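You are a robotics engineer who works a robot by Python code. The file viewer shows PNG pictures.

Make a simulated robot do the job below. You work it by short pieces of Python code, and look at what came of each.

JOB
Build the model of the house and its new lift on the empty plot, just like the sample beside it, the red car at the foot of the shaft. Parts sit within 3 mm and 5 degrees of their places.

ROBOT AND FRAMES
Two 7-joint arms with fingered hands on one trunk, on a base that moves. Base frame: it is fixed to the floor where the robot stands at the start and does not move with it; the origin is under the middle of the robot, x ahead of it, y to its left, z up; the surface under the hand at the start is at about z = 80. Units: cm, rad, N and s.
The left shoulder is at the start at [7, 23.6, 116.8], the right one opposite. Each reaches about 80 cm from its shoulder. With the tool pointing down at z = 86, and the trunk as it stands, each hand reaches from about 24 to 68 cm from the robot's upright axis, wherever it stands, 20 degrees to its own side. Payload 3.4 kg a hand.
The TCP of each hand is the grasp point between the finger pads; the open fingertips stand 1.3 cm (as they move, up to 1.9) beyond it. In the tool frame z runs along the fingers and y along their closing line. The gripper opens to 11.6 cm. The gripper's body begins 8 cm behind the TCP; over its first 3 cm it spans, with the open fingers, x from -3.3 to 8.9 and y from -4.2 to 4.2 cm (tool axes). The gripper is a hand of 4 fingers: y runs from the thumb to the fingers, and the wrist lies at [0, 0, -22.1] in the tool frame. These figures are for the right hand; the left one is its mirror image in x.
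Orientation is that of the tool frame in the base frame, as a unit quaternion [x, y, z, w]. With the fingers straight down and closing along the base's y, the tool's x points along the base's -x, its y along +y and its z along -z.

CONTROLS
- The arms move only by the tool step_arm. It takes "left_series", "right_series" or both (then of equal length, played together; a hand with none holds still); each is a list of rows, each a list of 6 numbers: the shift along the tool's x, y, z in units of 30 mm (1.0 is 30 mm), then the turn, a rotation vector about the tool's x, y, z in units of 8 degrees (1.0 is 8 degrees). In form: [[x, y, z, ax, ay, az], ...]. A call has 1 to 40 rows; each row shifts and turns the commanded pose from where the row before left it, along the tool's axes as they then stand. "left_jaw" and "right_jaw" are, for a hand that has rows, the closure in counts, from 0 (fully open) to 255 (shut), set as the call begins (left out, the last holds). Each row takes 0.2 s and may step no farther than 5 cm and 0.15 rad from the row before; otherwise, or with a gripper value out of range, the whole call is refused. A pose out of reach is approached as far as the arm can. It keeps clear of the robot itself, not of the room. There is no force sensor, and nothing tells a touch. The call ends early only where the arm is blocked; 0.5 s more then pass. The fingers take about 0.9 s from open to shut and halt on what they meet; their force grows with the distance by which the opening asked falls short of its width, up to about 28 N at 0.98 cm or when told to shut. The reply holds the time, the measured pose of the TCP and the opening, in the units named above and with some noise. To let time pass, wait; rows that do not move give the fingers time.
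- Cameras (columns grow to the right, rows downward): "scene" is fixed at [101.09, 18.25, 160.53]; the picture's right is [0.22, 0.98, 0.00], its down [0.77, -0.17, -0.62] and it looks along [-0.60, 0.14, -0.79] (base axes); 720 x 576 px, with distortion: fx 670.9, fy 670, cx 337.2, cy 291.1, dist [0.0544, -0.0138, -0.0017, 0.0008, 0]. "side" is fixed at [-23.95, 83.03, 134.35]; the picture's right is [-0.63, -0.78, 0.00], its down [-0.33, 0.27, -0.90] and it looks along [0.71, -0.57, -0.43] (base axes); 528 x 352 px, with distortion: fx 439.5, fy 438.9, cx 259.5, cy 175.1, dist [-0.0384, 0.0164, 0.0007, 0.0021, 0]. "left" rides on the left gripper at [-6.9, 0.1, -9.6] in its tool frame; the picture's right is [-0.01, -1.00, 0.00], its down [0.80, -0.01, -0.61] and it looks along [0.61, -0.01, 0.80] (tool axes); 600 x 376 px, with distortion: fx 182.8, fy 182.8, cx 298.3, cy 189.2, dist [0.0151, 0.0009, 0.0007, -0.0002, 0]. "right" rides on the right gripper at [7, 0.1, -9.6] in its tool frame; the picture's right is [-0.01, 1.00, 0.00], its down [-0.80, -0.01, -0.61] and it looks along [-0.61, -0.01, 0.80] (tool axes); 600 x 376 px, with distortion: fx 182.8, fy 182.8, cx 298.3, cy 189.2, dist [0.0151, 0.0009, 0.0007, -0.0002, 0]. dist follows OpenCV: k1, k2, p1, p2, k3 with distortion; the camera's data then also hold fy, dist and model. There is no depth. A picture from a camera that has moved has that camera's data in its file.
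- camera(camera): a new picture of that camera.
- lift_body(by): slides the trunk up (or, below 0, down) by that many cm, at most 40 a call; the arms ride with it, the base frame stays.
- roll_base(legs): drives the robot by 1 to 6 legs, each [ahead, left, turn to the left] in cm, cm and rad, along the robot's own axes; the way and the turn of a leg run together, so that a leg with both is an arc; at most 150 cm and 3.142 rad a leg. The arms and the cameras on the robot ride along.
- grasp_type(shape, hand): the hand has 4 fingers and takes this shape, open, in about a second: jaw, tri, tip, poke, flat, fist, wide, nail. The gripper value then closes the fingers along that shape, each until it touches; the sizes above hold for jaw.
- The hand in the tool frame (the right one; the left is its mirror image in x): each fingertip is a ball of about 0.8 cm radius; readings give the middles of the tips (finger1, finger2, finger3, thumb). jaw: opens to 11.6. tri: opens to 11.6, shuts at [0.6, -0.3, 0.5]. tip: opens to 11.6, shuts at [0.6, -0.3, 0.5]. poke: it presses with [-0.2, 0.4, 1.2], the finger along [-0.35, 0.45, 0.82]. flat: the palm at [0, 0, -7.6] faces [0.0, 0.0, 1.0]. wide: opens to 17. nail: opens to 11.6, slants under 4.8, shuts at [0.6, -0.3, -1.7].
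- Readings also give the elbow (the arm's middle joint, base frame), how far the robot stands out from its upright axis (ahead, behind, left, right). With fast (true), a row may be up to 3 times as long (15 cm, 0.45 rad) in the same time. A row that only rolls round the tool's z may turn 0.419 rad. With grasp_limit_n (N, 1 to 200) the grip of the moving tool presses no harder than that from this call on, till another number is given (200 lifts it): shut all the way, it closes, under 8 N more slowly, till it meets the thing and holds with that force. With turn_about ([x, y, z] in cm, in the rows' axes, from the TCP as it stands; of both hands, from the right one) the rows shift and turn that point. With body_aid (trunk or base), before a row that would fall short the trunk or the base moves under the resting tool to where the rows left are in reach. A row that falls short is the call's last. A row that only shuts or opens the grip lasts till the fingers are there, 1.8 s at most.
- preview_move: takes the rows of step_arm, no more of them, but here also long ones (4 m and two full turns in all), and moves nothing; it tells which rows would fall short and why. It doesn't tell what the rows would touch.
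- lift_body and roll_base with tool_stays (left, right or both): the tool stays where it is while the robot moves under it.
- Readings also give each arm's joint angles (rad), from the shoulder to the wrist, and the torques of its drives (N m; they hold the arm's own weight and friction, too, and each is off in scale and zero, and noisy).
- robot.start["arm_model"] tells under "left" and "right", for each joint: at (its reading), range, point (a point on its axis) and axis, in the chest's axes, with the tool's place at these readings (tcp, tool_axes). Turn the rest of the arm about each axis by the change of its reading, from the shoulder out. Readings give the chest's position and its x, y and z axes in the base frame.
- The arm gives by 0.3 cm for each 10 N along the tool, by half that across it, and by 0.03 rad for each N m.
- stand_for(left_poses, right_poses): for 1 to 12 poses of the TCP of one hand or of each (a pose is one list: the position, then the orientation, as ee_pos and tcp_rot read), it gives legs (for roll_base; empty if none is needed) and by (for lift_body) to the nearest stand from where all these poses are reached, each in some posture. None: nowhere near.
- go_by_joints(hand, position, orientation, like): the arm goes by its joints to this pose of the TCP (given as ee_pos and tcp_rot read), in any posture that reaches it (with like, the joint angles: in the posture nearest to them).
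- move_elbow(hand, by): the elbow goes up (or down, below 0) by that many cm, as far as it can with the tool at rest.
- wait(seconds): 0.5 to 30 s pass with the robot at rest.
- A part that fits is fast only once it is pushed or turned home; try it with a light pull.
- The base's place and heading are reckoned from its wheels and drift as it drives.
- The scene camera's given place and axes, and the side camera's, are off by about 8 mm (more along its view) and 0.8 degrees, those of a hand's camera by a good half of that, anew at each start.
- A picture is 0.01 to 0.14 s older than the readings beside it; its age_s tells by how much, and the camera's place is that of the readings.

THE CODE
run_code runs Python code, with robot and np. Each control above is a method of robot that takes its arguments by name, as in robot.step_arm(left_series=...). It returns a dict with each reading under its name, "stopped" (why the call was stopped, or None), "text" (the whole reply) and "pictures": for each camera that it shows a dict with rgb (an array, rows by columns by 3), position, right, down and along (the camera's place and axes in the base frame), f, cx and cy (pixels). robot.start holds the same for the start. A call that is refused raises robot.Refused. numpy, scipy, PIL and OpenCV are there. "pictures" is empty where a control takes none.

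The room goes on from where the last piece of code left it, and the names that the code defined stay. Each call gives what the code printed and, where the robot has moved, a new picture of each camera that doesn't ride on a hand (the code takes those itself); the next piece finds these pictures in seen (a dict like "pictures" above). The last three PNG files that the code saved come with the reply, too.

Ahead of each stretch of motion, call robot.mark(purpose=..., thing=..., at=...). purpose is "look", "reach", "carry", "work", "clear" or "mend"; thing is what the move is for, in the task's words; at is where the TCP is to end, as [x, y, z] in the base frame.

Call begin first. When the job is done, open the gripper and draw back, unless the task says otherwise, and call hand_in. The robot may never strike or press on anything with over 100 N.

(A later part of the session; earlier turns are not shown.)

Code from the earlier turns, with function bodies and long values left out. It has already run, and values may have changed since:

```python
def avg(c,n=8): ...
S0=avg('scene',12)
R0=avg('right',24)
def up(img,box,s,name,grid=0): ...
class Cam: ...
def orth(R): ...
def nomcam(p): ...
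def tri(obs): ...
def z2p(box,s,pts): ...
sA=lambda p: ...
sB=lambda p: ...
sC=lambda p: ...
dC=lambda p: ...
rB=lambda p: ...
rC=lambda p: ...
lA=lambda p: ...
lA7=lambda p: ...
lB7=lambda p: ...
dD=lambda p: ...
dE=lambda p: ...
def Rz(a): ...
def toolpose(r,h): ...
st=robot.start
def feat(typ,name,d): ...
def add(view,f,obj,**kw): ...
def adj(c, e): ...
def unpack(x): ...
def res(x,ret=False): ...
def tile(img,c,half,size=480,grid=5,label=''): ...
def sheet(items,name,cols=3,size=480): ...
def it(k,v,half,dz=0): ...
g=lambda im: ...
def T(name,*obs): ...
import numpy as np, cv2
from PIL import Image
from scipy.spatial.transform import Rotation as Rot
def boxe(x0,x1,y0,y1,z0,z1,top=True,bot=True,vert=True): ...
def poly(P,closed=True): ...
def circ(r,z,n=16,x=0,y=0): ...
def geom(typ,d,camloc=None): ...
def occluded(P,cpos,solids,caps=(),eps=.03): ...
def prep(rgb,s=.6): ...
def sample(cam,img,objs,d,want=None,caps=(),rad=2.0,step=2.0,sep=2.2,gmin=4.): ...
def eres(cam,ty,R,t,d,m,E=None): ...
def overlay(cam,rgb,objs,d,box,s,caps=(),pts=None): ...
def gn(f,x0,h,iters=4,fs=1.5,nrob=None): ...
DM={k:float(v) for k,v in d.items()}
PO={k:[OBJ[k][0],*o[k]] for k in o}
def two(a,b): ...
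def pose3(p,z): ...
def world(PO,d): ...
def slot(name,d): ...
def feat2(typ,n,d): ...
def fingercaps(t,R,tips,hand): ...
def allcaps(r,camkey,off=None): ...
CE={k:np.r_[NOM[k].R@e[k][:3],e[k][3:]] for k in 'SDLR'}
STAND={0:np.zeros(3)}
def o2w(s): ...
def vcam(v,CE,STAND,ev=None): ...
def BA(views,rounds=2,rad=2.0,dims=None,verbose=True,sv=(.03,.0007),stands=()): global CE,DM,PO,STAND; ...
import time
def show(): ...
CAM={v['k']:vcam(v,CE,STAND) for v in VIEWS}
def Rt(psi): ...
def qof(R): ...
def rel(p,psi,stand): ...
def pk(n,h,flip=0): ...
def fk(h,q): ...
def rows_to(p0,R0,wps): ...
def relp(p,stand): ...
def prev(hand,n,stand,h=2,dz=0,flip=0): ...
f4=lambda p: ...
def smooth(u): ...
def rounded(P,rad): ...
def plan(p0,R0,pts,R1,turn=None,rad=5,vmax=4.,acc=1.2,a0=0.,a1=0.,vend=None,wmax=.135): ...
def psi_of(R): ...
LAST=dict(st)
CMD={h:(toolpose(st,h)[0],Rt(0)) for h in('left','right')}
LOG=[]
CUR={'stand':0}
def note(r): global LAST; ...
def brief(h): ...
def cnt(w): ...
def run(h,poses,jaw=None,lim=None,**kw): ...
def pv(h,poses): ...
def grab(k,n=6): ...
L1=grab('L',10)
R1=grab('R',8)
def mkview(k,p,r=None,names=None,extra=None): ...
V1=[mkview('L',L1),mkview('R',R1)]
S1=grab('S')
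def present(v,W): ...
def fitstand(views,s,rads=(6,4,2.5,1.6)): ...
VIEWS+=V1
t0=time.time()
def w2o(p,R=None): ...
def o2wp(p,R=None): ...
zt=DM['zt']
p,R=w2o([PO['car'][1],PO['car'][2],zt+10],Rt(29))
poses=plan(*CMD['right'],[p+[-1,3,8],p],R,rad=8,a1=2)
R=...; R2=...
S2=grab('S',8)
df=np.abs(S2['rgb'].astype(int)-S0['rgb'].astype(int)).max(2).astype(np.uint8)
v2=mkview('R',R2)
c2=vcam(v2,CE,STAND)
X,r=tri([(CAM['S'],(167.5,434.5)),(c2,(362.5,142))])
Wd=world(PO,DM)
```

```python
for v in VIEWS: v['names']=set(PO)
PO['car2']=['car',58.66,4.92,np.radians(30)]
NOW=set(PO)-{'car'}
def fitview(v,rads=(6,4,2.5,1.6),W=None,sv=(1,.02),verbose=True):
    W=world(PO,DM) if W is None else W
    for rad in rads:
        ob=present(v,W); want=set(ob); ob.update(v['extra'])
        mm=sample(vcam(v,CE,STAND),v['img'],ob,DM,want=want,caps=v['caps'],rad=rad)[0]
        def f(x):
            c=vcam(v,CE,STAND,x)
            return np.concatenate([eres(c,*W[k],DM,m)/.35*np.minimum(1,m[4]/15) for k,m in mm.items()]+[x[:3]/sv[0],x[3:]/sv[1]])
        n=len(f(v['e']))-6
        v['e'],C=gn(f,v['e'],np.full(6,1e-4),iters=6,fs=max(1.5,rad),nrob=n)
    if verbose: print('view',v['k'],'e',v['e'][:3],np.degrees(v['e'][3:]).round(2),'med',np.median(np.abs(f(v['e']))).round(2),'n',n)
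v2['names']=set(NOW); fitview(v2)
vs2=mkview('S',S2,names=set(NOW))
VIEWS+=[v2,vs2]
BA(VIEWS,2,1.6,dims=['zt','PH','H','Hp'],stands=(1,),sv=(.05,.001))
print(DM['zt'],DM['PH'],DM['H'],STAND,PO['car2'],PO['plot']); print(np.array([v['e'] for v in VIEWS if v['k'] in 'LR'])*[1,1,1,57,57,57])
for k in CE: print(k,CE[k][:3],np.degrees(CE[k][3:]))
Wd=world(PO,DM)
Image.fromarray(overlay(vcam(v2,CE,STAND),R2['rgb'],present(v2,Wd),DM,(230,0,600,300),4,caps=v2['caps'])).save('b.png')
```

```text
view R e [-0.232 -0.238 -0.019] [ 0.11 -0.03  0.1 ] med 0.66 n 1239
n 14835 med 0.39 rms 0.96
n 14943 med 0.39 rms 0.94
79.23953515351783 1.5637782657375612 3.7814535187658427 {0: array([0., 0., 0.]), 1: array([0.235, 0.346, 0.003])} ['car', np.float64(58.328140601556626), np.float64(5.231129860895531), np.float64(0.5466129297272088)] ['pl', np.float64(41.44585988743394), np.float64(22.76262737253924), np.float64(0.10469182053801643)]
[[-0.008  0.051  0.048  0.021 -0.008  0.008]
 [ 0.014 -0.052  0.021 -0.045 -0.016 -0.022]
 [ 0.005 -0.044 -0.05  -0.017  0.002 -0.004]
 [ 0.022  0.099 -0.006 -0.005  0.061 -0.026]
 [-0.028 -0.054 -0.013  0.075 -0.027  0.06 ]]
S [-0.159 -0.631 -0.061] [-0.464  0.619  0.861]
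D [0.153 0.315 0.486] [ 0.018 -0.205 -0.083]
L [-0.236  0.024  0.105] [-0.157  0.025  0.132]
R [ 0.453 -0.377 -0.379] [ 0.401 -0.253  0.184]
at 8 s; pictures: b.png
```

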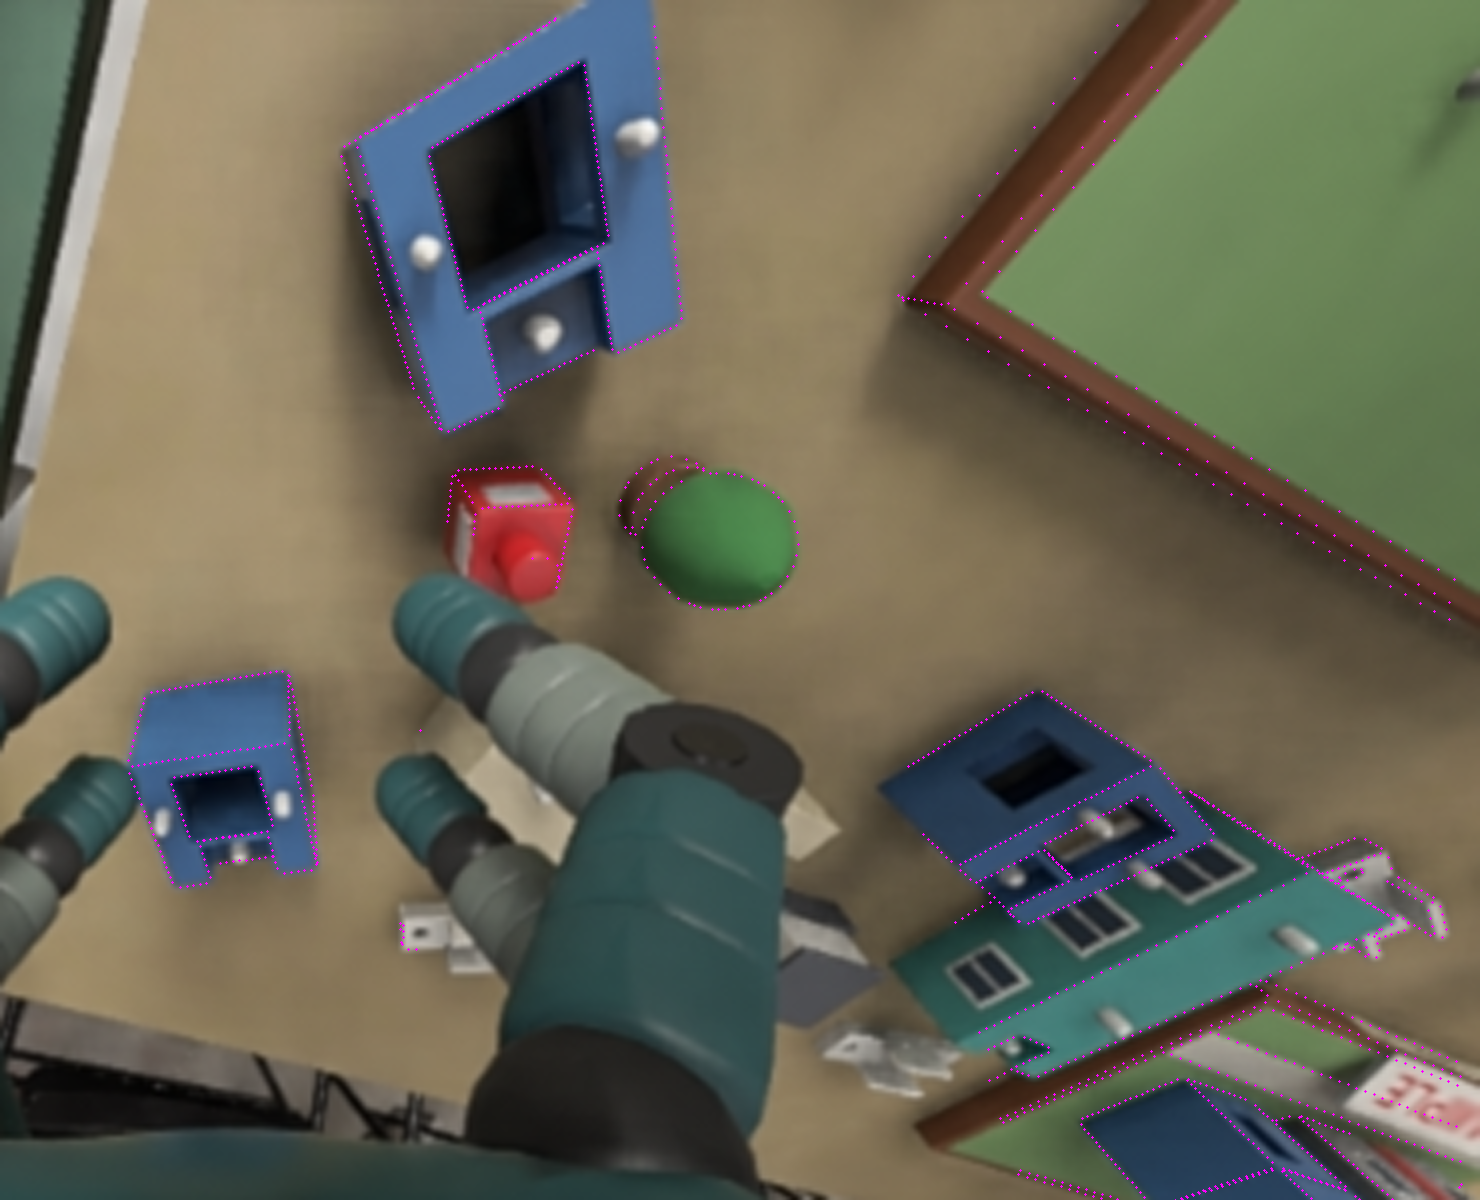

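```python
def tipcirc(im,cam,P,box,s,r=.8,col=(255,255,0)):
    for p in P:
        v=p-cam.pos; D=np.linalg.norm(v); v/=D; u1=np.cross(v,[0.1,.2,1]); u1/=np.linalg.norm(u1); u2=np.cross(v,u1)
        a=np.linspace(0,2*np.pi,40); q=cam.proj(p+r/np.sqrt(1-(r/D)**2)*(np.outer(np.cos(a),u1)+np.outer(np.sin(a),u2)))
        for u in q: cv2.circle(im,(int((u[0]-box[0]+.5)*s),int((u[1]-box[1]+.5)*s)),1,col,-1)
def crop(rgb,box,s): 
    x0,y0,x1,y1=[int(v) for v in box]; pad=cv2.copyMakeBorder(rgb,300,300,300,300,cv2.BORDER_CONSTANT)
    return cv2.resize(pad[y0+300:y1+300,x0+300:x1+300],None,fx=s,fy=s,interpolation=cv2.INTER_CUBIC).copy()
MOUNT={'right':(np.array([6.85,.08,-9.6]),orth(np.array([[-.008,1,0],[-.795,-.006,-.607],[-.607,-.005,.795]]))),
       'left':(np.array([-6.93,.1,-9.62]),orth(np.array([[-.008,-1,0],[.795,-.006,-.607],[.607,-.006,.795]])))}
def toolcam(h,p):
    m,R=MOUNT[h]; E=CE[h[0].upper()]; return Cam(m+E[:3]@R,Rot.from_rotvec(E[3:]).as_matrix()@R,p)
box=(170,125,420,235); ims=[]
for p,tips in((R1,LOG[1]['right_fingertips']),(R2,LAST['right_fingertips'])):
    im=crop(p['rgb'],box,6); tipcirc(im,toolcam('right',p),np.array(tips),box,6); ims.append(im)
Image.fromarray(np.vstack(ims)).save('a.png')
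CAM['S']=vcam(VIEWS[0],CE,STAND); ims=[]
for p,r,h,box in((S0,st,'right',(30,170,230,290)),(S1,LOG[1],'right',(270,170,470,290)),(S2,LAST,'right',(20,390,220,510)),(S0,st,'left',(340,20,540,140))):
    t,R=toolpose(r,h)
    if r is not st: t,R=o2wp(t,R)
    im=crop(p['rgb'],box,4); tipcirc(im,CAM['S'],t+np.array(r[h+'_fingertips'])@R.T,box,4); ims.append(im)
Image.fromarray(np.vstack([np.hstack(ims[:2]),np.hstack(ims[2:])])).save('b.png')
box=(170,125,420,235); im=crop(L1['rgb'],box,6); tipcirc(im,toolcam('left',L1),np.array(st['left_fingertips']),box,6); Image.fromarray(im).save('c.png')
```

```text
at 8 s; pictures: a.png, b.png, c.png
```

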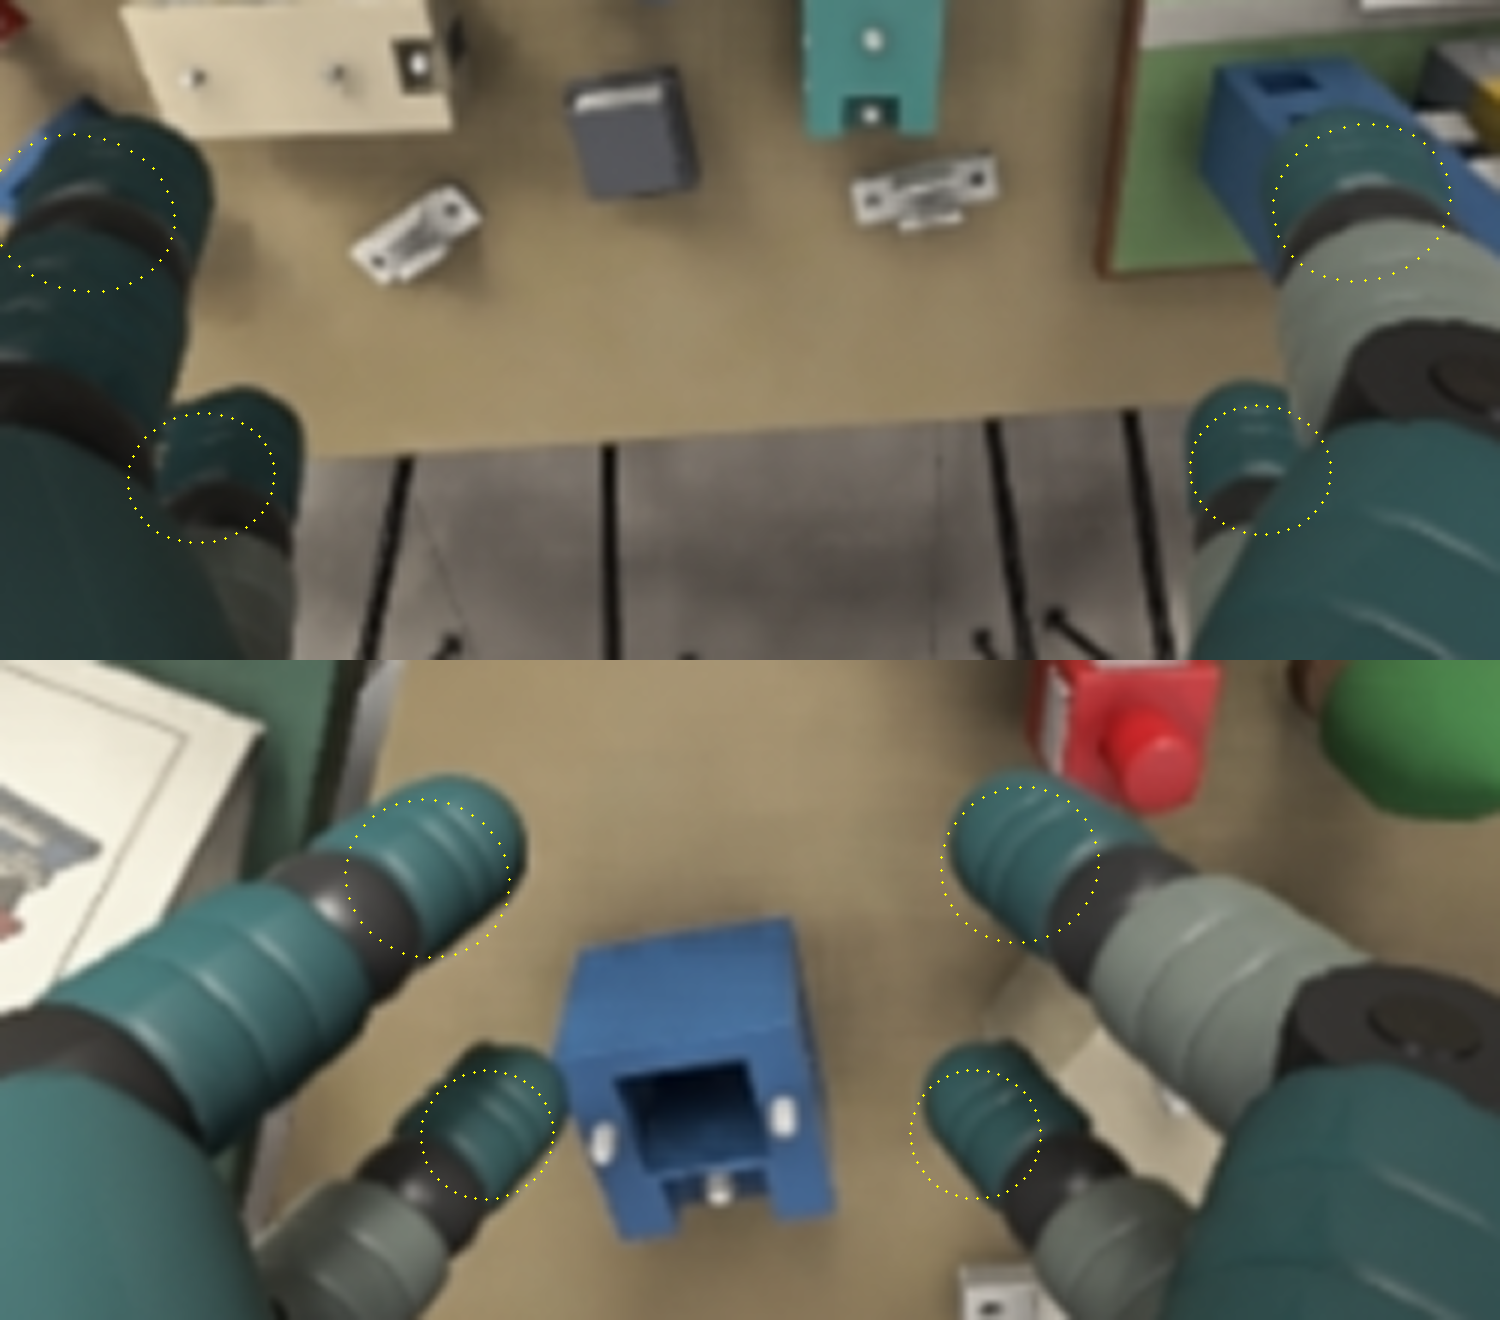

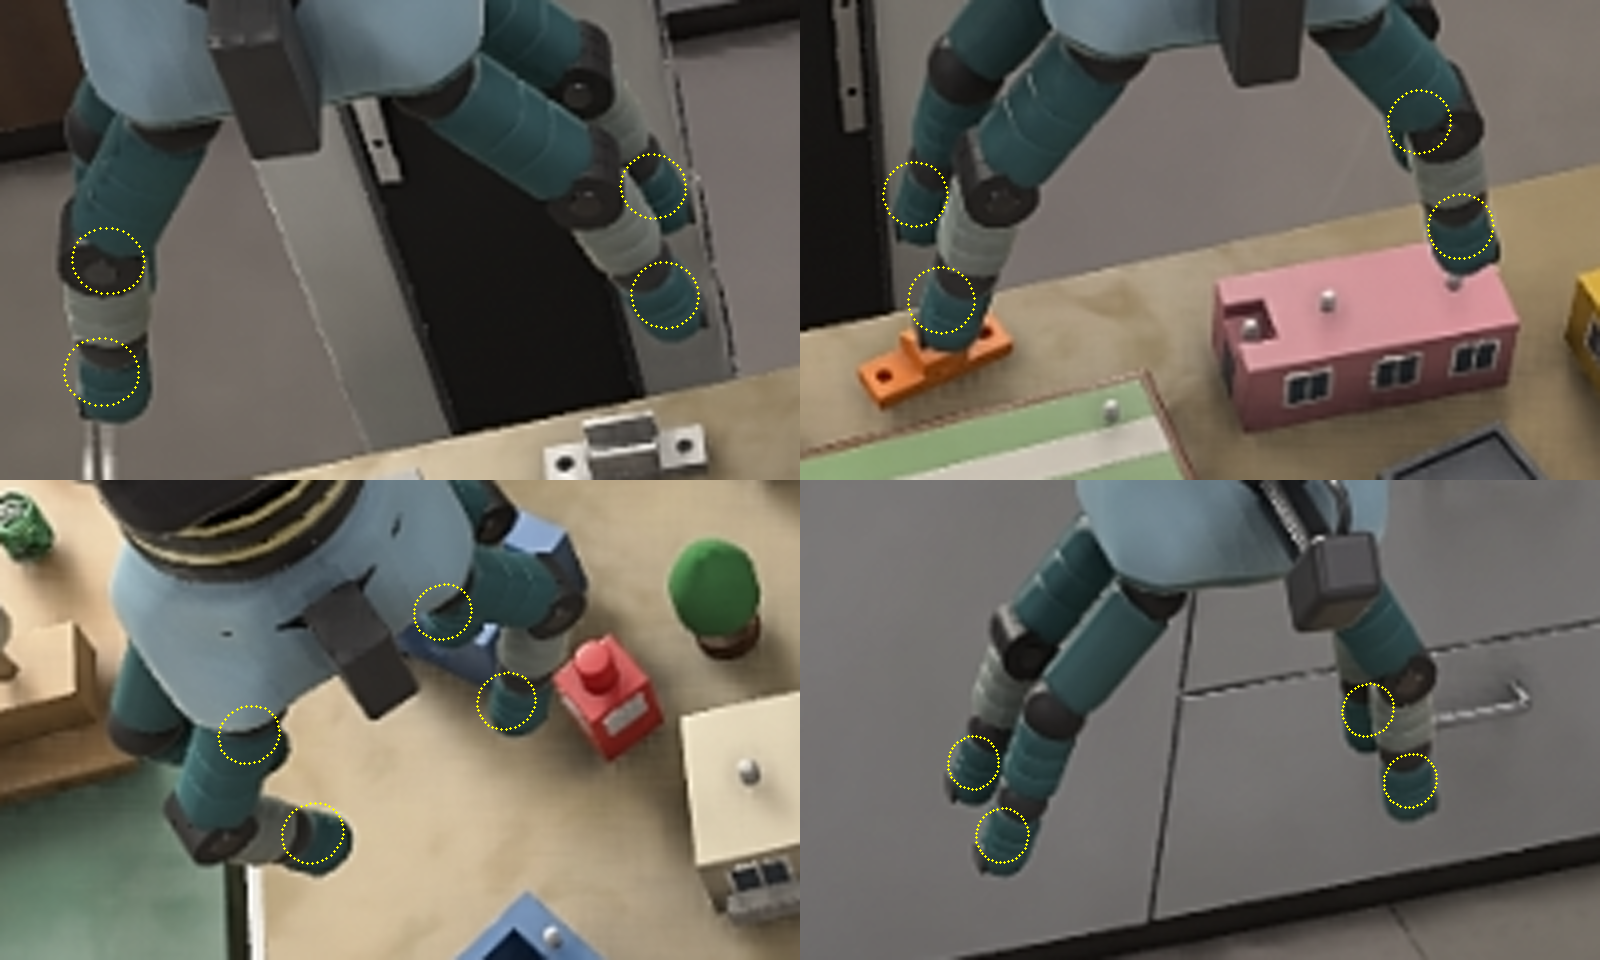

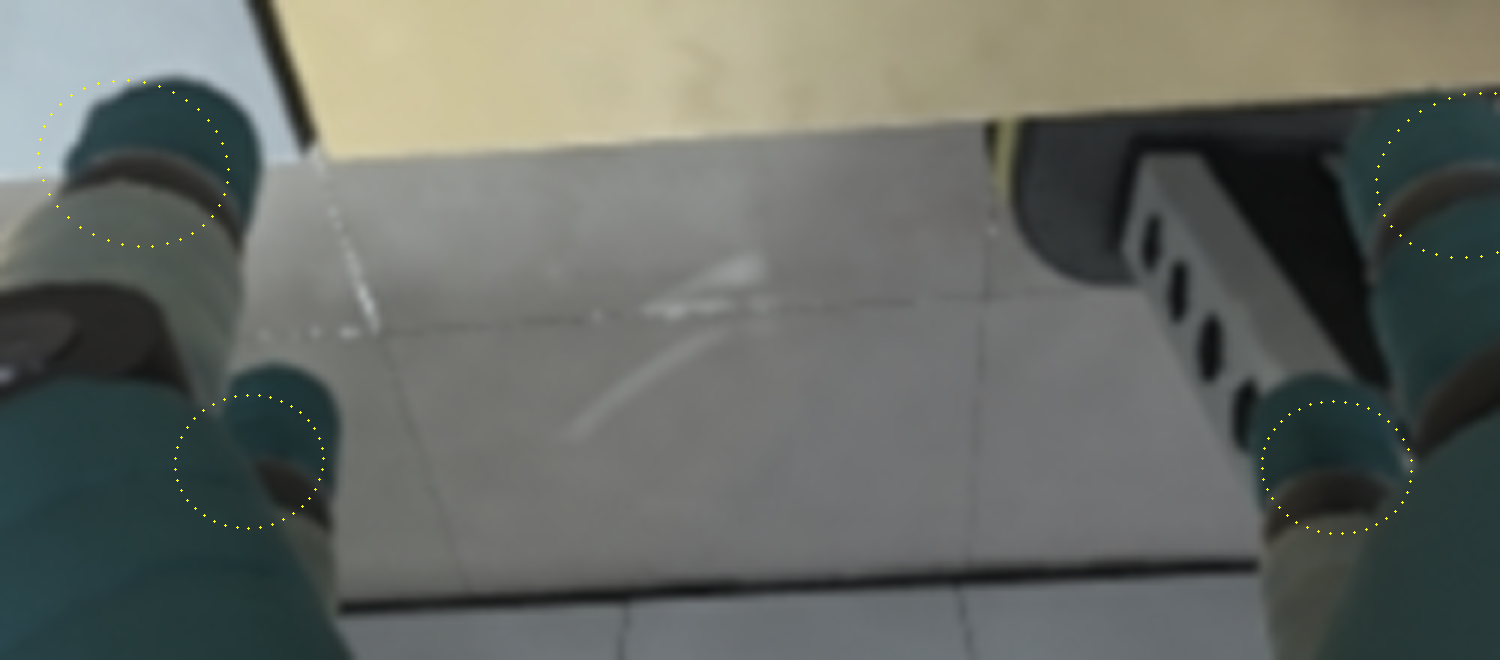

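```python
MOUNT['right']=(np.array([6.86,.09,-9.61]),MOUNT['right'][1]); MOUNT['left']=(np.array([-6.92,.11,-9.63]),MOUNT['left'][1])
DM['dzt']=0.
fz=lambda p,oy=0:z2p((170,125),6,(p[0],p[1]-oy))
ro=st['right_fingertips']; rc=LAST['right_fingertips']; lo=st['left_fingertips']
TIPH=[('right',ro[3],fz((131,196))),('right',ro[2],fz((240,450))),('right',ro[0],fz((1343,185))),('right',ro[1],fz((1247,444))),
      ('right',rc[3],fz((450,851),660)),('right',rc[0],fz((1025,846),660)),('right',rc[2],fz((505,1104),660)),('right',rc[1],fz((985,1102),660)),
      ('left',lo[0],fz((177,159))),('left',lo[1],fz((276,429))),('left',lo[3],fz((1428,171))),('left',lo[2],fz((1316,439)))]
g1=lambda p:z2p((30,170),4,p); g2=lambda p:z2p((270,170),4,(p[0]-800,p[1])); g3=lambda p:z2p((20,390),4,(p[0],p[1]-480)); g4=lambda p:z2p((340,20),4,(p[0]-800,p[1]-480))
vL0,vR0,vR1=VIEWS[2],VIEWS[3],V1[1]
TIPS=[(vR0,ro[2],g1((115,387))),(vR0,ro[1],g1((673,308))),(vR0,ro[0],g1((663,203))),(vR1,ro[2],g2((945,318))),(vR1,ro[3],g2((922,214))),(vR1,ro[1],g2((1466,241))),
      (v2,rc[2],g3((322,844))),(v2,rc[1],g3((517,709))),(vL0,lo[2],g4((976,777))),(vL0,lo[3],g4((1005,849))),(vL0,lo[0],g4((1409,794)))]
HN={'L':'left','R':'right'}
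def vtool(v,sd=None,ev=None):
    """tool pose in the world for a hand view"""
    sd=STAND if sd is None else sd; ev=v['e'] if ev is None else ev
    m,Rm=MOUNT[HN[v['k']]]; c=v['nom']; Rc=c.R@Rot.from_rotvec(ev[3:]).as_matrix().T
    R=Rc.T@Rm; t=c.pos+ev[:3]-R@m; A,b=o2w(sd[v['stand']]); return A@t+b,A@R
def toolcam(h,p,ce=None):
    m,R=MOUNT[h]; E=(ce or CE)[h[0].upper()]; return Cam(m+E[:3]@R,Rot.from_rotvec(E[3:]).as_matrix()@R,p)
def extrares(d,ce,sd,evof):
    r=[]; tc={h:toolcam(h,R0,ce) for h in MOUNT}; cs=vcam(VIEWS[0],ce,sd)
    for h,p,uv in TIPH: r.append((tc[h].proj(np.array(p)+[0,0,d['dzt']])[0]-uv)/1.0)
    for v,p,uv in TIPS:
        t,R=vtool(v,sd,evof(v)); r.append((cs.proj(t+R@(np.array(p)+[0,0,d['dzt']]))[0]-uv)/.9)
    r.append([d['dzt']/.25]); return np.concatenate(r)
def BA(views,rounds=2,rad=1.6,dims=('zt','dzt'),verbose=True,sv=(.05,.001),stands=(),objs=None):
    global DM,PO,CE,STAND
    dk=list(dims); ok=list(PO) if objs is None else list(objs); hv=[i for i,v in enumerate(views) if v['k'] in 'LR']; vid={id(views[j]):j for j in hv}
    def unp(x):
        d=dict(DM); d.update(zip(dk,x[:len(dk)])); i=len(dk)
        po=dict(PO); po.update({k:[PO[k][0],*x[i+3*j:i+3*j+3],*PO[k][4:]] for j,k in enumerate(ok)}); i+=3*len(ok)
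        ce={k:x[i+6*j:i+6*j+6] for j,k in enumerate('SDLR')}; i+=24
        sd=dict(STAND); sd.update({s:x[i+3*j:i+3*j+3] for j,s in enumerate(stands)}); i+=3*len(stands)
        ev={j:x[i+6*n:i+6*n+6] for n,j in enumerate(hv)}
        return d,po,ce,sd,ev
    for rd in range(rounds):
        x0=np.concatenate([[DM[k] for k in dk]]+[PO[k][1:4] for k in ok]+[CE[k] for k in 'SDLR']+[STAND[s] for s in stands]+[views[j]['e'] for j in hv])
        W=world(PO,DM); M=[]
        for v in views:
            c=vcam(v,CE,STAND); ob=present(v,W); want=set(ob)-set(v.get('skip',())); ob.update(v.get('extra',{}))
            M.append(sample(c,v['img'],ob,DM,want=want,caps=v['caps'],rad=rad)[0])
        nrob=sum(len(m[0]) for mm in M for m in mm.values())+2*sum(len(v['pins']) for v in views)
        cache={}
        def f(x):
            d,po,ce,sd,ev=unp(x); W=world(po,d); r=[]; dkey=x[:len(dk)].tobytes(); GE={}
            for j,(v,mm) in enumerate(zip(views,M)):
                c=vcam(v,ce,sd,ev.get(j)); ck=c.pos.tobytes()+c.R.tobytes()
                for k,m in mm.items():
                    ty,R,t=W[k]; key=dkey+ck+R.tobytes()+t.tobytes(); h=cache.get((j,k))
                    if h is not None and h[0]==key: r.append(h[1]); continue
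                    E=None
                    if ty not in('tank','tree'):
                        if ty not in GE: GE[ty]=geom(ty,d)[0]
                        E=GE[ty]
                    q=eres(c,ty,R,t,d,m,E)/.35*np.minimum(1,m[4]/15)*(.5 if k[:2]=='s_' else 1)
                    if h is None: cache[(j,k)]=(key,q)
                    r.append(q)
                for _,ob,n,uv in v['pins']:
                    ty,R,t=W[ob]; r.append((c.proj(R@feat2(ty,n,d)+t)[0]-uv)/.3)
            for k in 'SDLR':
                s=(np.array([.5,.5,.9]),.009) if k in 'SD' else (np.array([.3,.3,.5]),.005); r+=[ce[k][:3]/s[0],ce[k][3:]/s[1]]
            for j in hv: r+=[ev[j][:3]/sv[0],ev[j][3:]/sv[1]]
            r.append((x[:len(dk)]-x0[:len(dk)])/.5)
            r.append((x[len(dk):len(dk)+3*len(ok)]-x0[len(dk):len(dk)+3*len(ok)])/2.)
            r.append(extrares(d,ce,sd,lambda v:ev.get(vid.get(id(v)))))
            return np.concatenate(r)
        x,C=gn(f,x0,np.full(len(x0),1e-4),iters=3,nrob=nrob)
        r=f(x)[:nrob]; DM,PO,CE,STAND,ev=unp(x)
        for j in hv: views[j]['e']=ev[j]
        if verbose: print('n',nrob,'med',np.median(np.abs(r)).round(2),'rms',np.sqrt(np.mean(r**2)).round(2))
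def summ():
    print('zt',round(DM['zt'],2),'dzt',round(DM['dzt'],2),'PH',round(DM['PH'],2),{k:v.round(4) for k,v in STAND.items()},'plot',np.array(PO['plot'][1:3]),np.degrees(PO['plot'][3]).round(2))
    print(np.array([v['e'] for v in VIEWS if v['k'] in 'LR'])*[1,1,1,57,57,57])
    for k in CE: print(k,CE[k][:3],np.degrees(CE[k][3:]))
BA(VIEWS,2,stands=(1,)); summ(); print(extrares(DM,CE,STAND,lambda v:None).round(1))
print(PO['car2'],PO['tree'],PO['sa'],PO['cream'])
```

```text
n 15037 med 0.39 rms 0.95
n 14988 med 0.39 rms 0.95
zt 79.57 dzt 0.27 PH 1.56 {0: array([0., 0., 0.]), 1: array([0.248, 0.36 , 0.002])} plot [41.504 22.69 ] 5.83
[[-0.046  0.027  0.024  0.01  -0.001 -0.   ]
 [ 0.05  -0.024  0.03  -0.036 -0.022 -0.038]
 [-0.007 -0.072 -0.062 -0.026 -0.002  0.003]
 [ 0.088  0.117  0.003  0.01   0.037 -0.017]
 [-0.082 -0.045 -0.     0.076 -0.016  0.071]]
S [-0.394 -0.759 -0.382] [-0.463  0.513  0.729]
D [-0.087 -0.03   0.446] [ 0.018 -0.357 -0.155]
L [-0.197  0.11  -0.274] [-0.159  0.124  0.013]
R [ 0.34  -0.207 -0.651] [ 0.406 -0.154  0.066]
[-0.9 -0.7 -1.1 -0.1  0.3 -1.1  0.7 -0.7  0.8  0.8 -1.  -0.7  0.4  0.3 -1.3  0.4 -1.3 -1.  -0.4  1.5  0.7 -1.7 -0.9  0.5 -0.4  0.3 -0.2  0.6 -0.8 -0.4  1.3
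  0.3  0.4 -0.2 -0.2  1.   0.2 -0.6 -0.7  0.4 -0.5 -0.5 -0.5 -0.3 -0.1 -0.4  1.1]
['car', np.float64(58.33163802080066), np.float64(5.106775874657379), np.float64(0.5456368612302234)] ['tree', np.float64(55.93437551113387), np.float64(8.87211304624029), np.float64(-0.12622140967715326)] ['sh', np.float64(53.58941015645469), np.float64(1.0616416252115202), np.float64(-0.6412329102917529)] ['st', np.float64(62.949721115527105), np.float64(13.150638961364356), np.float64(3.167789260439816)]
at 8 s; pictures: none, as the robot has not moved
```

```python
SG={'right':1,'left':-1}
def Ry(a): return Rot.from_rotvec([0,np.radians(a),0]).as_matrix()
def pinchpose(h,P,psi,tilt):
    R=Rt(psi)@Ry(-SG[h]*tilt); return np.array(P,float)-R@np.array([SG[h]*(1.85 if h=='right' else 1.95),0.03 if h=='right' else 0,.48+DM['dzt']]),R
def jawpose(h,P,psi):
    R=Rt(psi); return np.array(P,float)-R@np.array([0,0,.52+DM['dzt']]),R
def handspheres(h,w):
    S=[]; y=w/2+.8; ky=np.interp(y,[.8,3.05,6.6],[4.0,4.75,5.4]); dz=DM['dzt']
    for sx in(1.9,-1.9):
        for s in(1,-1):
            a=np.array([sx,s*y,.52+dz]); b=np.array([sx,s*ky,-4.2]); c=np.array([sx,s*2.8,-8])
            for u in np.linspace(0,1,8): S.append([*(a+(b-a)*u),.8+.35*u])
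            for u in np.linspace(.25,1,4): S.append([*(b+(c-b)*u),1.25])
    for x in(-1.6,1.6):
        for yy in(-2.5,0,2.5): S+=[[x,yy,-9.4,1.9],[x,yy,-11.5,1.9]]
    s=SG[h]; S+=[[s*7.4,0,-10,1.9],[s*5,0,-11.5,1.6],[-s*5,0,-10.5,1.7],[0,0,-14.5,4],[0,0,-18,5.2],[0,0,-22.1,6.5]]
    return np.array(S)
def sdist(P,R,t,B):
    p=(P-t)@R; c=(B[:,0::2]+B[:,1::2])/2; hf=(B[:,1::2]-B[:,0::2])/2
    q=np.abs(p[:,None]-c)-hf; return (np.linalg.norm(np.maximum(q,0),axis=2)+np.minimum(q.max(2),0)).min(1)
def solid(ty):
    d=DM; B=list(geom(ty,d)[1]); pin=lambda x,y,z:(x-.3,x+.3,y-.3,y+.3,z-.5,z+.85)
    if ty=='st': B+=[pin(0,d['p1'],d['H']),pin(0,d['p2'],d['H'])]
    if ty=='sh': B+=[pin(d['sp'],d['spy'],d['H']),pin(-d['sp'],d['spy'],d['H'])]
    if ty=='pl': B+=[pin(x,y,d['PH']) for x,y in[(0,1.9),(0,7.1),(0,-8.1),(1.76,-8.1),(-1.76,-8.1),(d['tx'],d['ty'])]]
    if ty=='roof': B+=[pin(0,2,1.3)]
    if ty=='tree': B+=[(-1.3,1.3,-.7,.7,2,4),(-.7,.7,-1.3,1.3,2,4),(-.6,.6,-.6,.6,2,5.6)]
    if ty=='tank': B+=[(-1.1,1.1,-1.1,1.1,0,2.9)]
    return np.array(B,float)
def nowworld():
    W=world(PO,DM); return {k:W[k] for k in W if k in NOW or k[:2]=='s_'}
def clear(h,poses,w,held=None,skip=(),top=4,start=True):
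    """poses in the odometry frame; held=(typ,R,t) in the tool frame"""
    W=nowworld(); S=handspheres(h,w); nh=len(S)
    if held is not None:
        B=solid(held[0]); pts=[]
        for b in B:
            g=[np.linspace(b[2*i],b[2*i+1],max(2,int((b[2*i+1]-b[2*i])/1.2)+1)) for i in range(3)]
            pts.append(np.stack(np.meshgrid(*g),-1).reshape(-1,3))
        pts=np.vstack(pts)@held[1].T+held[2]; S=np.vstack([S,np.c_[pts,np.zeros(len(pts))]])
    ps=([CMD[h]] if start else [])+list(poses); seq=[]
    for a,b in zip(ps[:-1],ps[1:]): seq+=[((a[0]+b[0])/2,orth(a[1]+b[1])),b]
    if not seq: seq=ps
    out={}; SB={k:solid(v[0]) for k,v in W.items() if k not in skip}
    for i,(p,R) in enumerate(seq):
        p,R=o2wp(p,R); P=S[:,:3]@R.T+p
        for k,B in list(SB.items())+[('table',None)]:
            if k!='table' and np.linalg.norm(W[k][2][:2]-p[:2])>32: continue
            dd=(P[:,2]-DM['zt'] if k=='table' else sdist(P,W[k][1],W[k][2],B))-S[:,3]
            for nm,q in((k,dd[:nh]),(k+'/part',dd[nh:])):
                if len(q) and q.min()<out.get(nm,(9e9,))[0]: out[nm]=(round(float(q.min()),2),i//2)
    print('clear',sorted(out.items(),key=lambda kv:kv[1])[:top],'of',len(poses))
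def fingercaps(t,R,tips,hand):
    C=[]
    for p in tips:
        p=np.array(p,float)+[0,0,DM['dzt']]; s=np.sign(p[1]); b=np.array([np.sign(p[0])*1.9,s*2.8,-8.]); kn=np.array([p[0],s*np.interp(abs(p[1]),[.8,3.05,6.6],[4.0,4.75,5.4]),-4.2]); m=(p+kn)/2
        C+=[(t+R@p,t+R@m,1.05),(t+R@m,t+R@kn,1.25),(t+R@kn,t+R@b,1.5)]
    for y in(-1.5,1.5): C.append((t+R@[0,y,-10.5],t+R@[0,y,-14],3.8))
    C.append((t+R@[0,0,-14],t+R@[0,0,-24],6.5))
    s=SG[hand]
    return C,[(t+R@[s*4,0,-10.5],t+R@[s*7.5,0,-10.3],2.0),(t+R@[-s*4,0,-10.5],t+R@[-s*5.5,0,-10.3],1.8)]
def allcaps(r,camkey):
    out=[]
    for h in('left','right'):
        t,R=o2wp(*toolpose(r,h)); a,b=fingercaps(t,R,r[h+'_fingertips'],h)
        if camkey==h[0].upper(): out+=a[:-3]+[(t+R@[0,y,-10.5],t+R@[0,y,-14],3.3) for y in(-1.5,1.5)]
        else:
            el=o2wp(r[h+'_elbow']); sh=o2wp(np.array(r['chest position'])+[6.75,-SG[h]*23.6,0]); out+=a+b+[(t+R@[0,0,-22],el,6.5),(el,sh,7.)]
    return out
zt=DM['zt']
for psi in(-20,-10,0,10):
    g=w2o(*pinchpose('right',[PO['car2'][1],PO['car2'][2],zt+3.85],psi,15))
    poses=plan(*CMD['right'],[g[0]+[0,0,4.5],g[0]],g[1],a1=2,rad=2)
    print(psi,end=' '); clear('right',poses,2.8,top=6)
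```

```text
-20 clear [('car2', (0.34, 10)), ('sa', (0.43, 10)), ('cream', (0.82, 10)), ('tree', (1.11, 10)), ('table', (3.0, 10)), ('sb', (3.5, 10))] of 11
-10 clear [('car2', (0.34, 9)), ('sa', (0.54, 9)), ('cream', (0.63, 9)), ('tree', (0.7, 9)), ('table', (3.0, 9)), ('sb', (3.08, 9))] of 10
0 clear [('cream', (0.26, 8)), ('tree', (0.31, 8)), ('car2', (0.42, 8)), ('sa', (0.78, 8)), ('sb', (2.63, 8)), ('table', (3.0, 8))] of 9
10 clear [('tree', (-0.15, 7)), ('cream', (0.2, 7)), ('car2', (0.53, 7)), ('sa', (1.13, 7)), ('sb', (2.41, 7)), ('table', (3.0, 7))] of 8
at 8 s; pictures: none, as the robot has not moved
```

```python
def anchor(h,v):
    t,R=vtool(v); CMD[h]=w2o(t,R)
def fl(p): return [round(float(x),2) for x in p]
anchor('right',v2)
g=w2o(*pinchpose('right',[PO['car2'][1],PO['car2'][2],zt+3.85],-10,15))
poses=plan(*CMD['right'],[g[0]+[0,0,3.0]],g[1])
clear('right',poses,4.6)
if pv('right',poses):
    robot.mark(purpose='reach',thing='red car',at=fl(g[0]))
    r=run('right',poses,jaw=cnt(2.8)); print(r['right_fingertips'])
def look(h,n=6):
    p=grab(h[0].upper(),n); v=mkview(h[0].upper(),p,names=set(NOW)); return v
v3=look('right'); fitview(v3,rads=(3,2,1.6))
def ov(v,box,s,name,objs=None,pts=None,tips=True):
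    c=vcam(v,CE,STAND); W=present(v,world(PO,DM)); W.update(v['extra']); W.update(objs or {})
    im=overlay(c,v['rgb'],W,DM,box,s,caps=v['caps'],pts=pts)
    if tips and v['k'] in 'LR':
        t,R=vtool(v); tipcirc(im,c,t+(np.array(v['r'][HN[v['k']]+'_fingertips'])+[0,0,DM['dzt']])@R.T,box,s)
    if name: Image.fromarray(im).save(name)
    return im
ov(v3,(160,20,440,250),5,'a.png')
t,R=vtool(v3); print('tool',w2o(t),'cmd',CMD['right'][0])
```

```text
clear [('tree', (1.85, 8)), ('car2', (2.17, 5)), ('sa', (2.35, 8)), ('cream', (2.69, 8))] of 9
preview 9 rows: every row is in reach
right t 10.0 stop None pos [59.63  4.37 87.68] psi -9.7 err [-0.027  0.061  0.056] [-0.08  0.36  0.39] w 2.74 
   q [1.356, 0.686, -1.51, 1.532, -1.957, 1.358, 2.615] elbow [31.93, -15.56, 112.4] chest [2.55, 23.6, 116.76]
[[1.9, 2.18, 0.59], [-1.9, 2.23, 0.45], [-1.92, -2.26, 0.47], [1.86, -2.25, 0.51]]
view R e [-0.095 -0.088  0.026] [0.09 0.02 0.08] med 0.65 n 1096
tool [59.532  4.254 87.648] cmd [59.657  4.309 87.624]
at 10 s; pictures: scene, side, a.png
```

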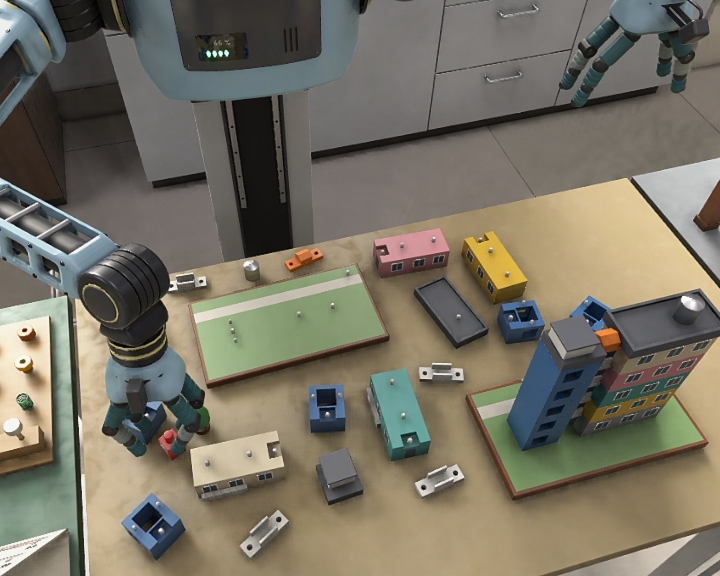

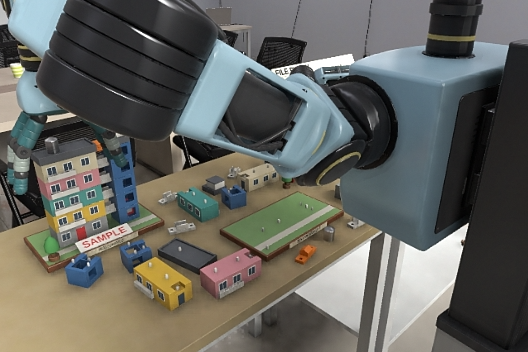

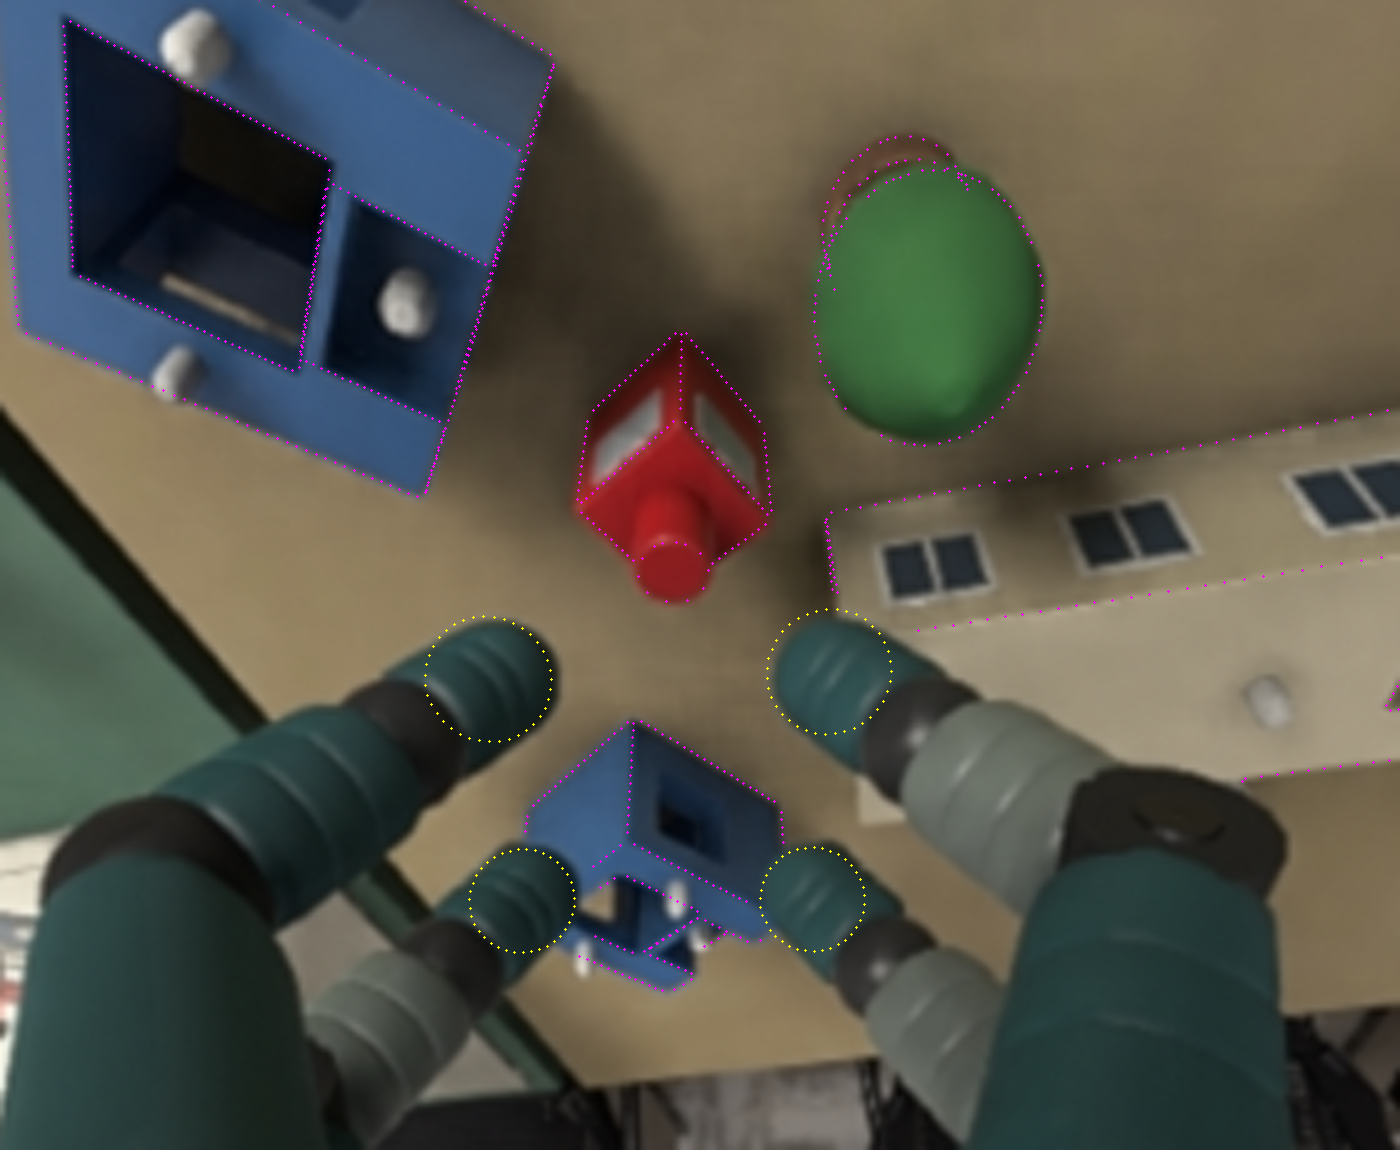

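```python
f3=lambda p:z2p((160,20),5,p); tp=LAST['right_fingertips']
TIPH+=[('right',tp[3],f3((498,681))),('right',tp[0],f3((835,678))),('right',tp[2],f3((526,900))),('right',tp[1],f3((814,899)))]
anchor('right',v3)
g=w2o(*pinchpose('right',[PO['car2'][1],PO['car2'][2]-.05,zt+3.87],-10,15))
poses=plan(*CMD['right'],[g[0]],g[1],acc=.8)
clear('right',poses,2.8)
r=run('right',poses)
r=run('right',[CMD['right']],jaw=255,lim=8); print(r['right_fingertips'])
v4=look('right'); fitview(v4,rads=(3,2,1.6)); ov(v4,(200,60,400,250),6,'a.png')
t,R=vtool(v4); print('tool',w2o(t),'cmd',CMD['right'][0])
```

```text
clear [('car2', (0.33, 3)), ('sa', (0.52, 3)), ('cream', (0.68, 3)), ('tree', (0.72, 3))] of 4
right t 11.2 stop None pos [59.75  4.33 84.82] psi -10.1 err [0.093 0.071 0.176] [-0.19 -0.1   0.03] w 2.74 
   q [1.307, 0.67, -1.531, 1.501, -2.002, 1.3, 2.63] elbow [31.72, -15.34, 110.66] chest [2.55, 23.6, 116.76]
right t 12.6 stop None pos [59.75  4.34 84.83] psi -10.1 err [0.093 0.081 0.186] [-0.08 -0.23  0.05] w 0.91 
   q [1.307, 0.67, -1.529, 1.503, -2.002, 1.3, 2.632] elbow [31.72, -15.34, 110.66] chest [2.55, 23.6, 116.76]
[[1.86, 1.57, 0.43], [-1.87, 0.62, 0.47], [-1.86, -0.55, 0.41], [1.88, -1.38, 0.41]]
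view R e [-0.198 -0.085 -0.031] [-0.02 -0.03  0.07] med 0.79 n 993
tool [59.591  4.311 84.669] cmd [59.657  4.259 84.644]
at 13 s; pictures: scene, side, a.png
```

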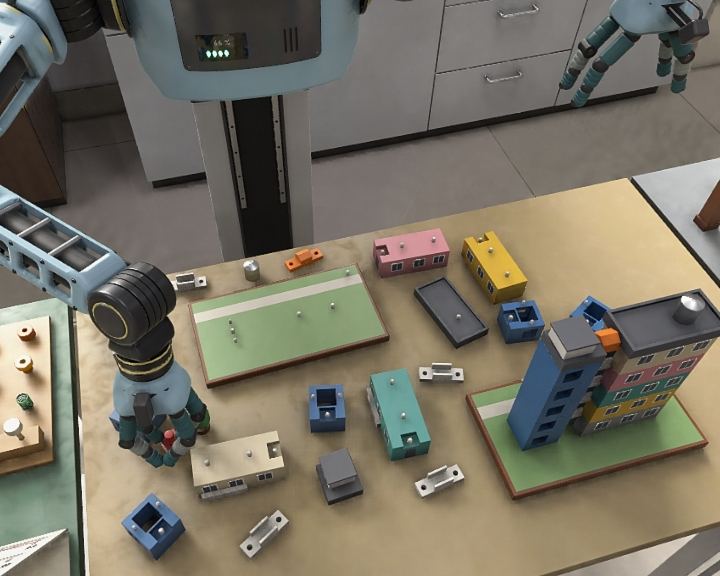

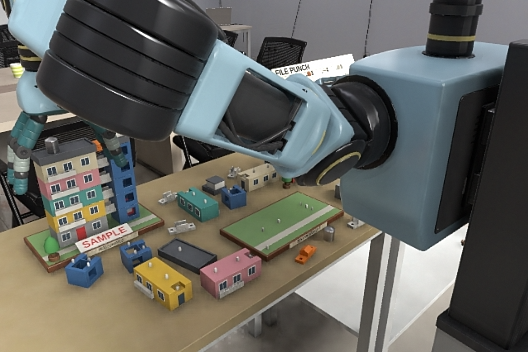

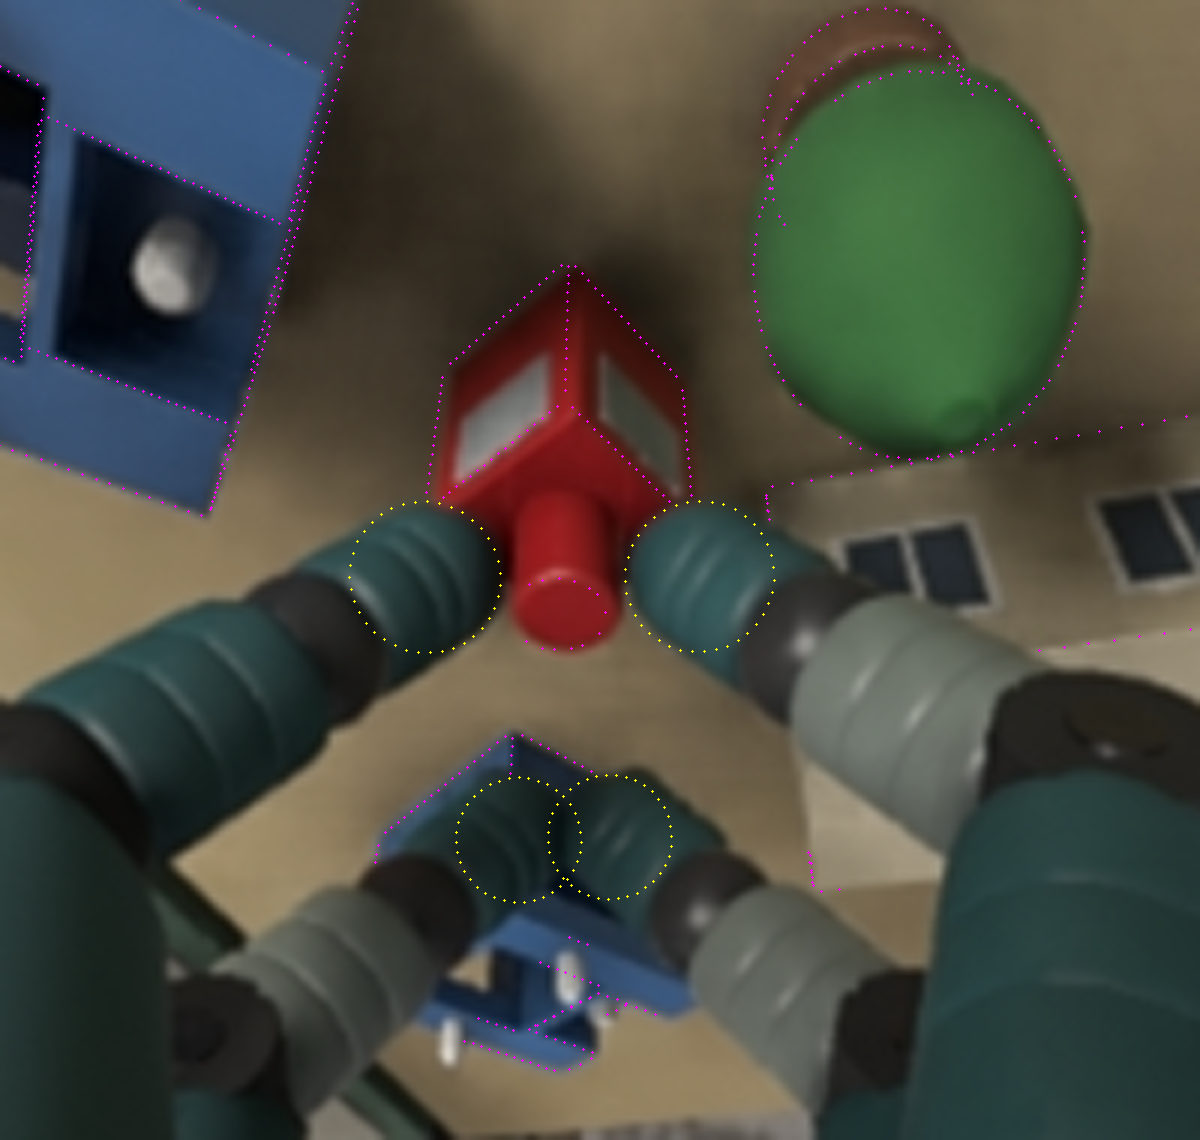

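```python
S4=grab('S'); vs4=mkview('S',S4,names=set(NOW))
a=crop(g_(v4['rgb']) if False else (255*(v4['rgb']/255.)**.7).astype(np.uint8),(255,110,335,190),12)
b=crop((255*(S4['rgb']/255.)**.7).astype(np.uint8),(135,400,215,480),12)
Image.fromarray(np.hstack([a,b])).save('a.png'); print(LOG[-1]['text'])
```

```text
time: 12.6
left_ee_pos: [34.42, 68.64, 110.53]
left_tcp_rot: [0.002, 1.0, 0.0, 0.0]
left_width: 11.56
left_shape: jaw
left_fingertips: [[-1.95, 6.58, 0.46], [1.96, 6.56, 0.5], [1.93, -6.56, 0.52], [-1.96, -6.62, 0.46]]
left_joint angles: [0.614, 2.136, -0.407, 1.986, -1.04, 1.628, -1.424]
left_joint torques: [3.26, 7.66, 5.25, -3.15, 0.03, 0.04, 0.05]
left_elbow: [3.98, 70.63, 129.65]
right_ee_pos: [59.75, 4.34, 84.83]
right_tcp_rot: [0.087, 0.987, -0.012, 0.132]
right_width: 0.91
right_shape: tip
right_fingertips: [[1.86, 1.57, 0.43], [-1.87, 0.62, 0.47], [-1.86, -0.55, 0.41], [1.88, -1.38, 0.41]]
right_joint angles: [1.307, 0.67, -1.529, 1.503, -2.002, 1.3, 2.632]
right_joint torques: [12.79, 0.77, 5.43, 1.41, -0.3, -0.4, 0.03]
right_elbow: [31.72, -15.34, 110.66]
right joints allow a turn about the tool's z of: [0.349, -5.585]
trunk travel left (down, up): [-67.5, 26.5]
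robot x, y, heading: [2.21, 23.41, -0.002]
stands out: [60.5, 26.3, 54.1, 44.9]
chest position: [2.55, 23.6, 116.76]
chest axes: [[1.0, -0.005, -0.0021], [0.005, 1.0, -0.0008], [0.0021, 0.0008, 1.0]]
at 13 s; pictures: a.png
```

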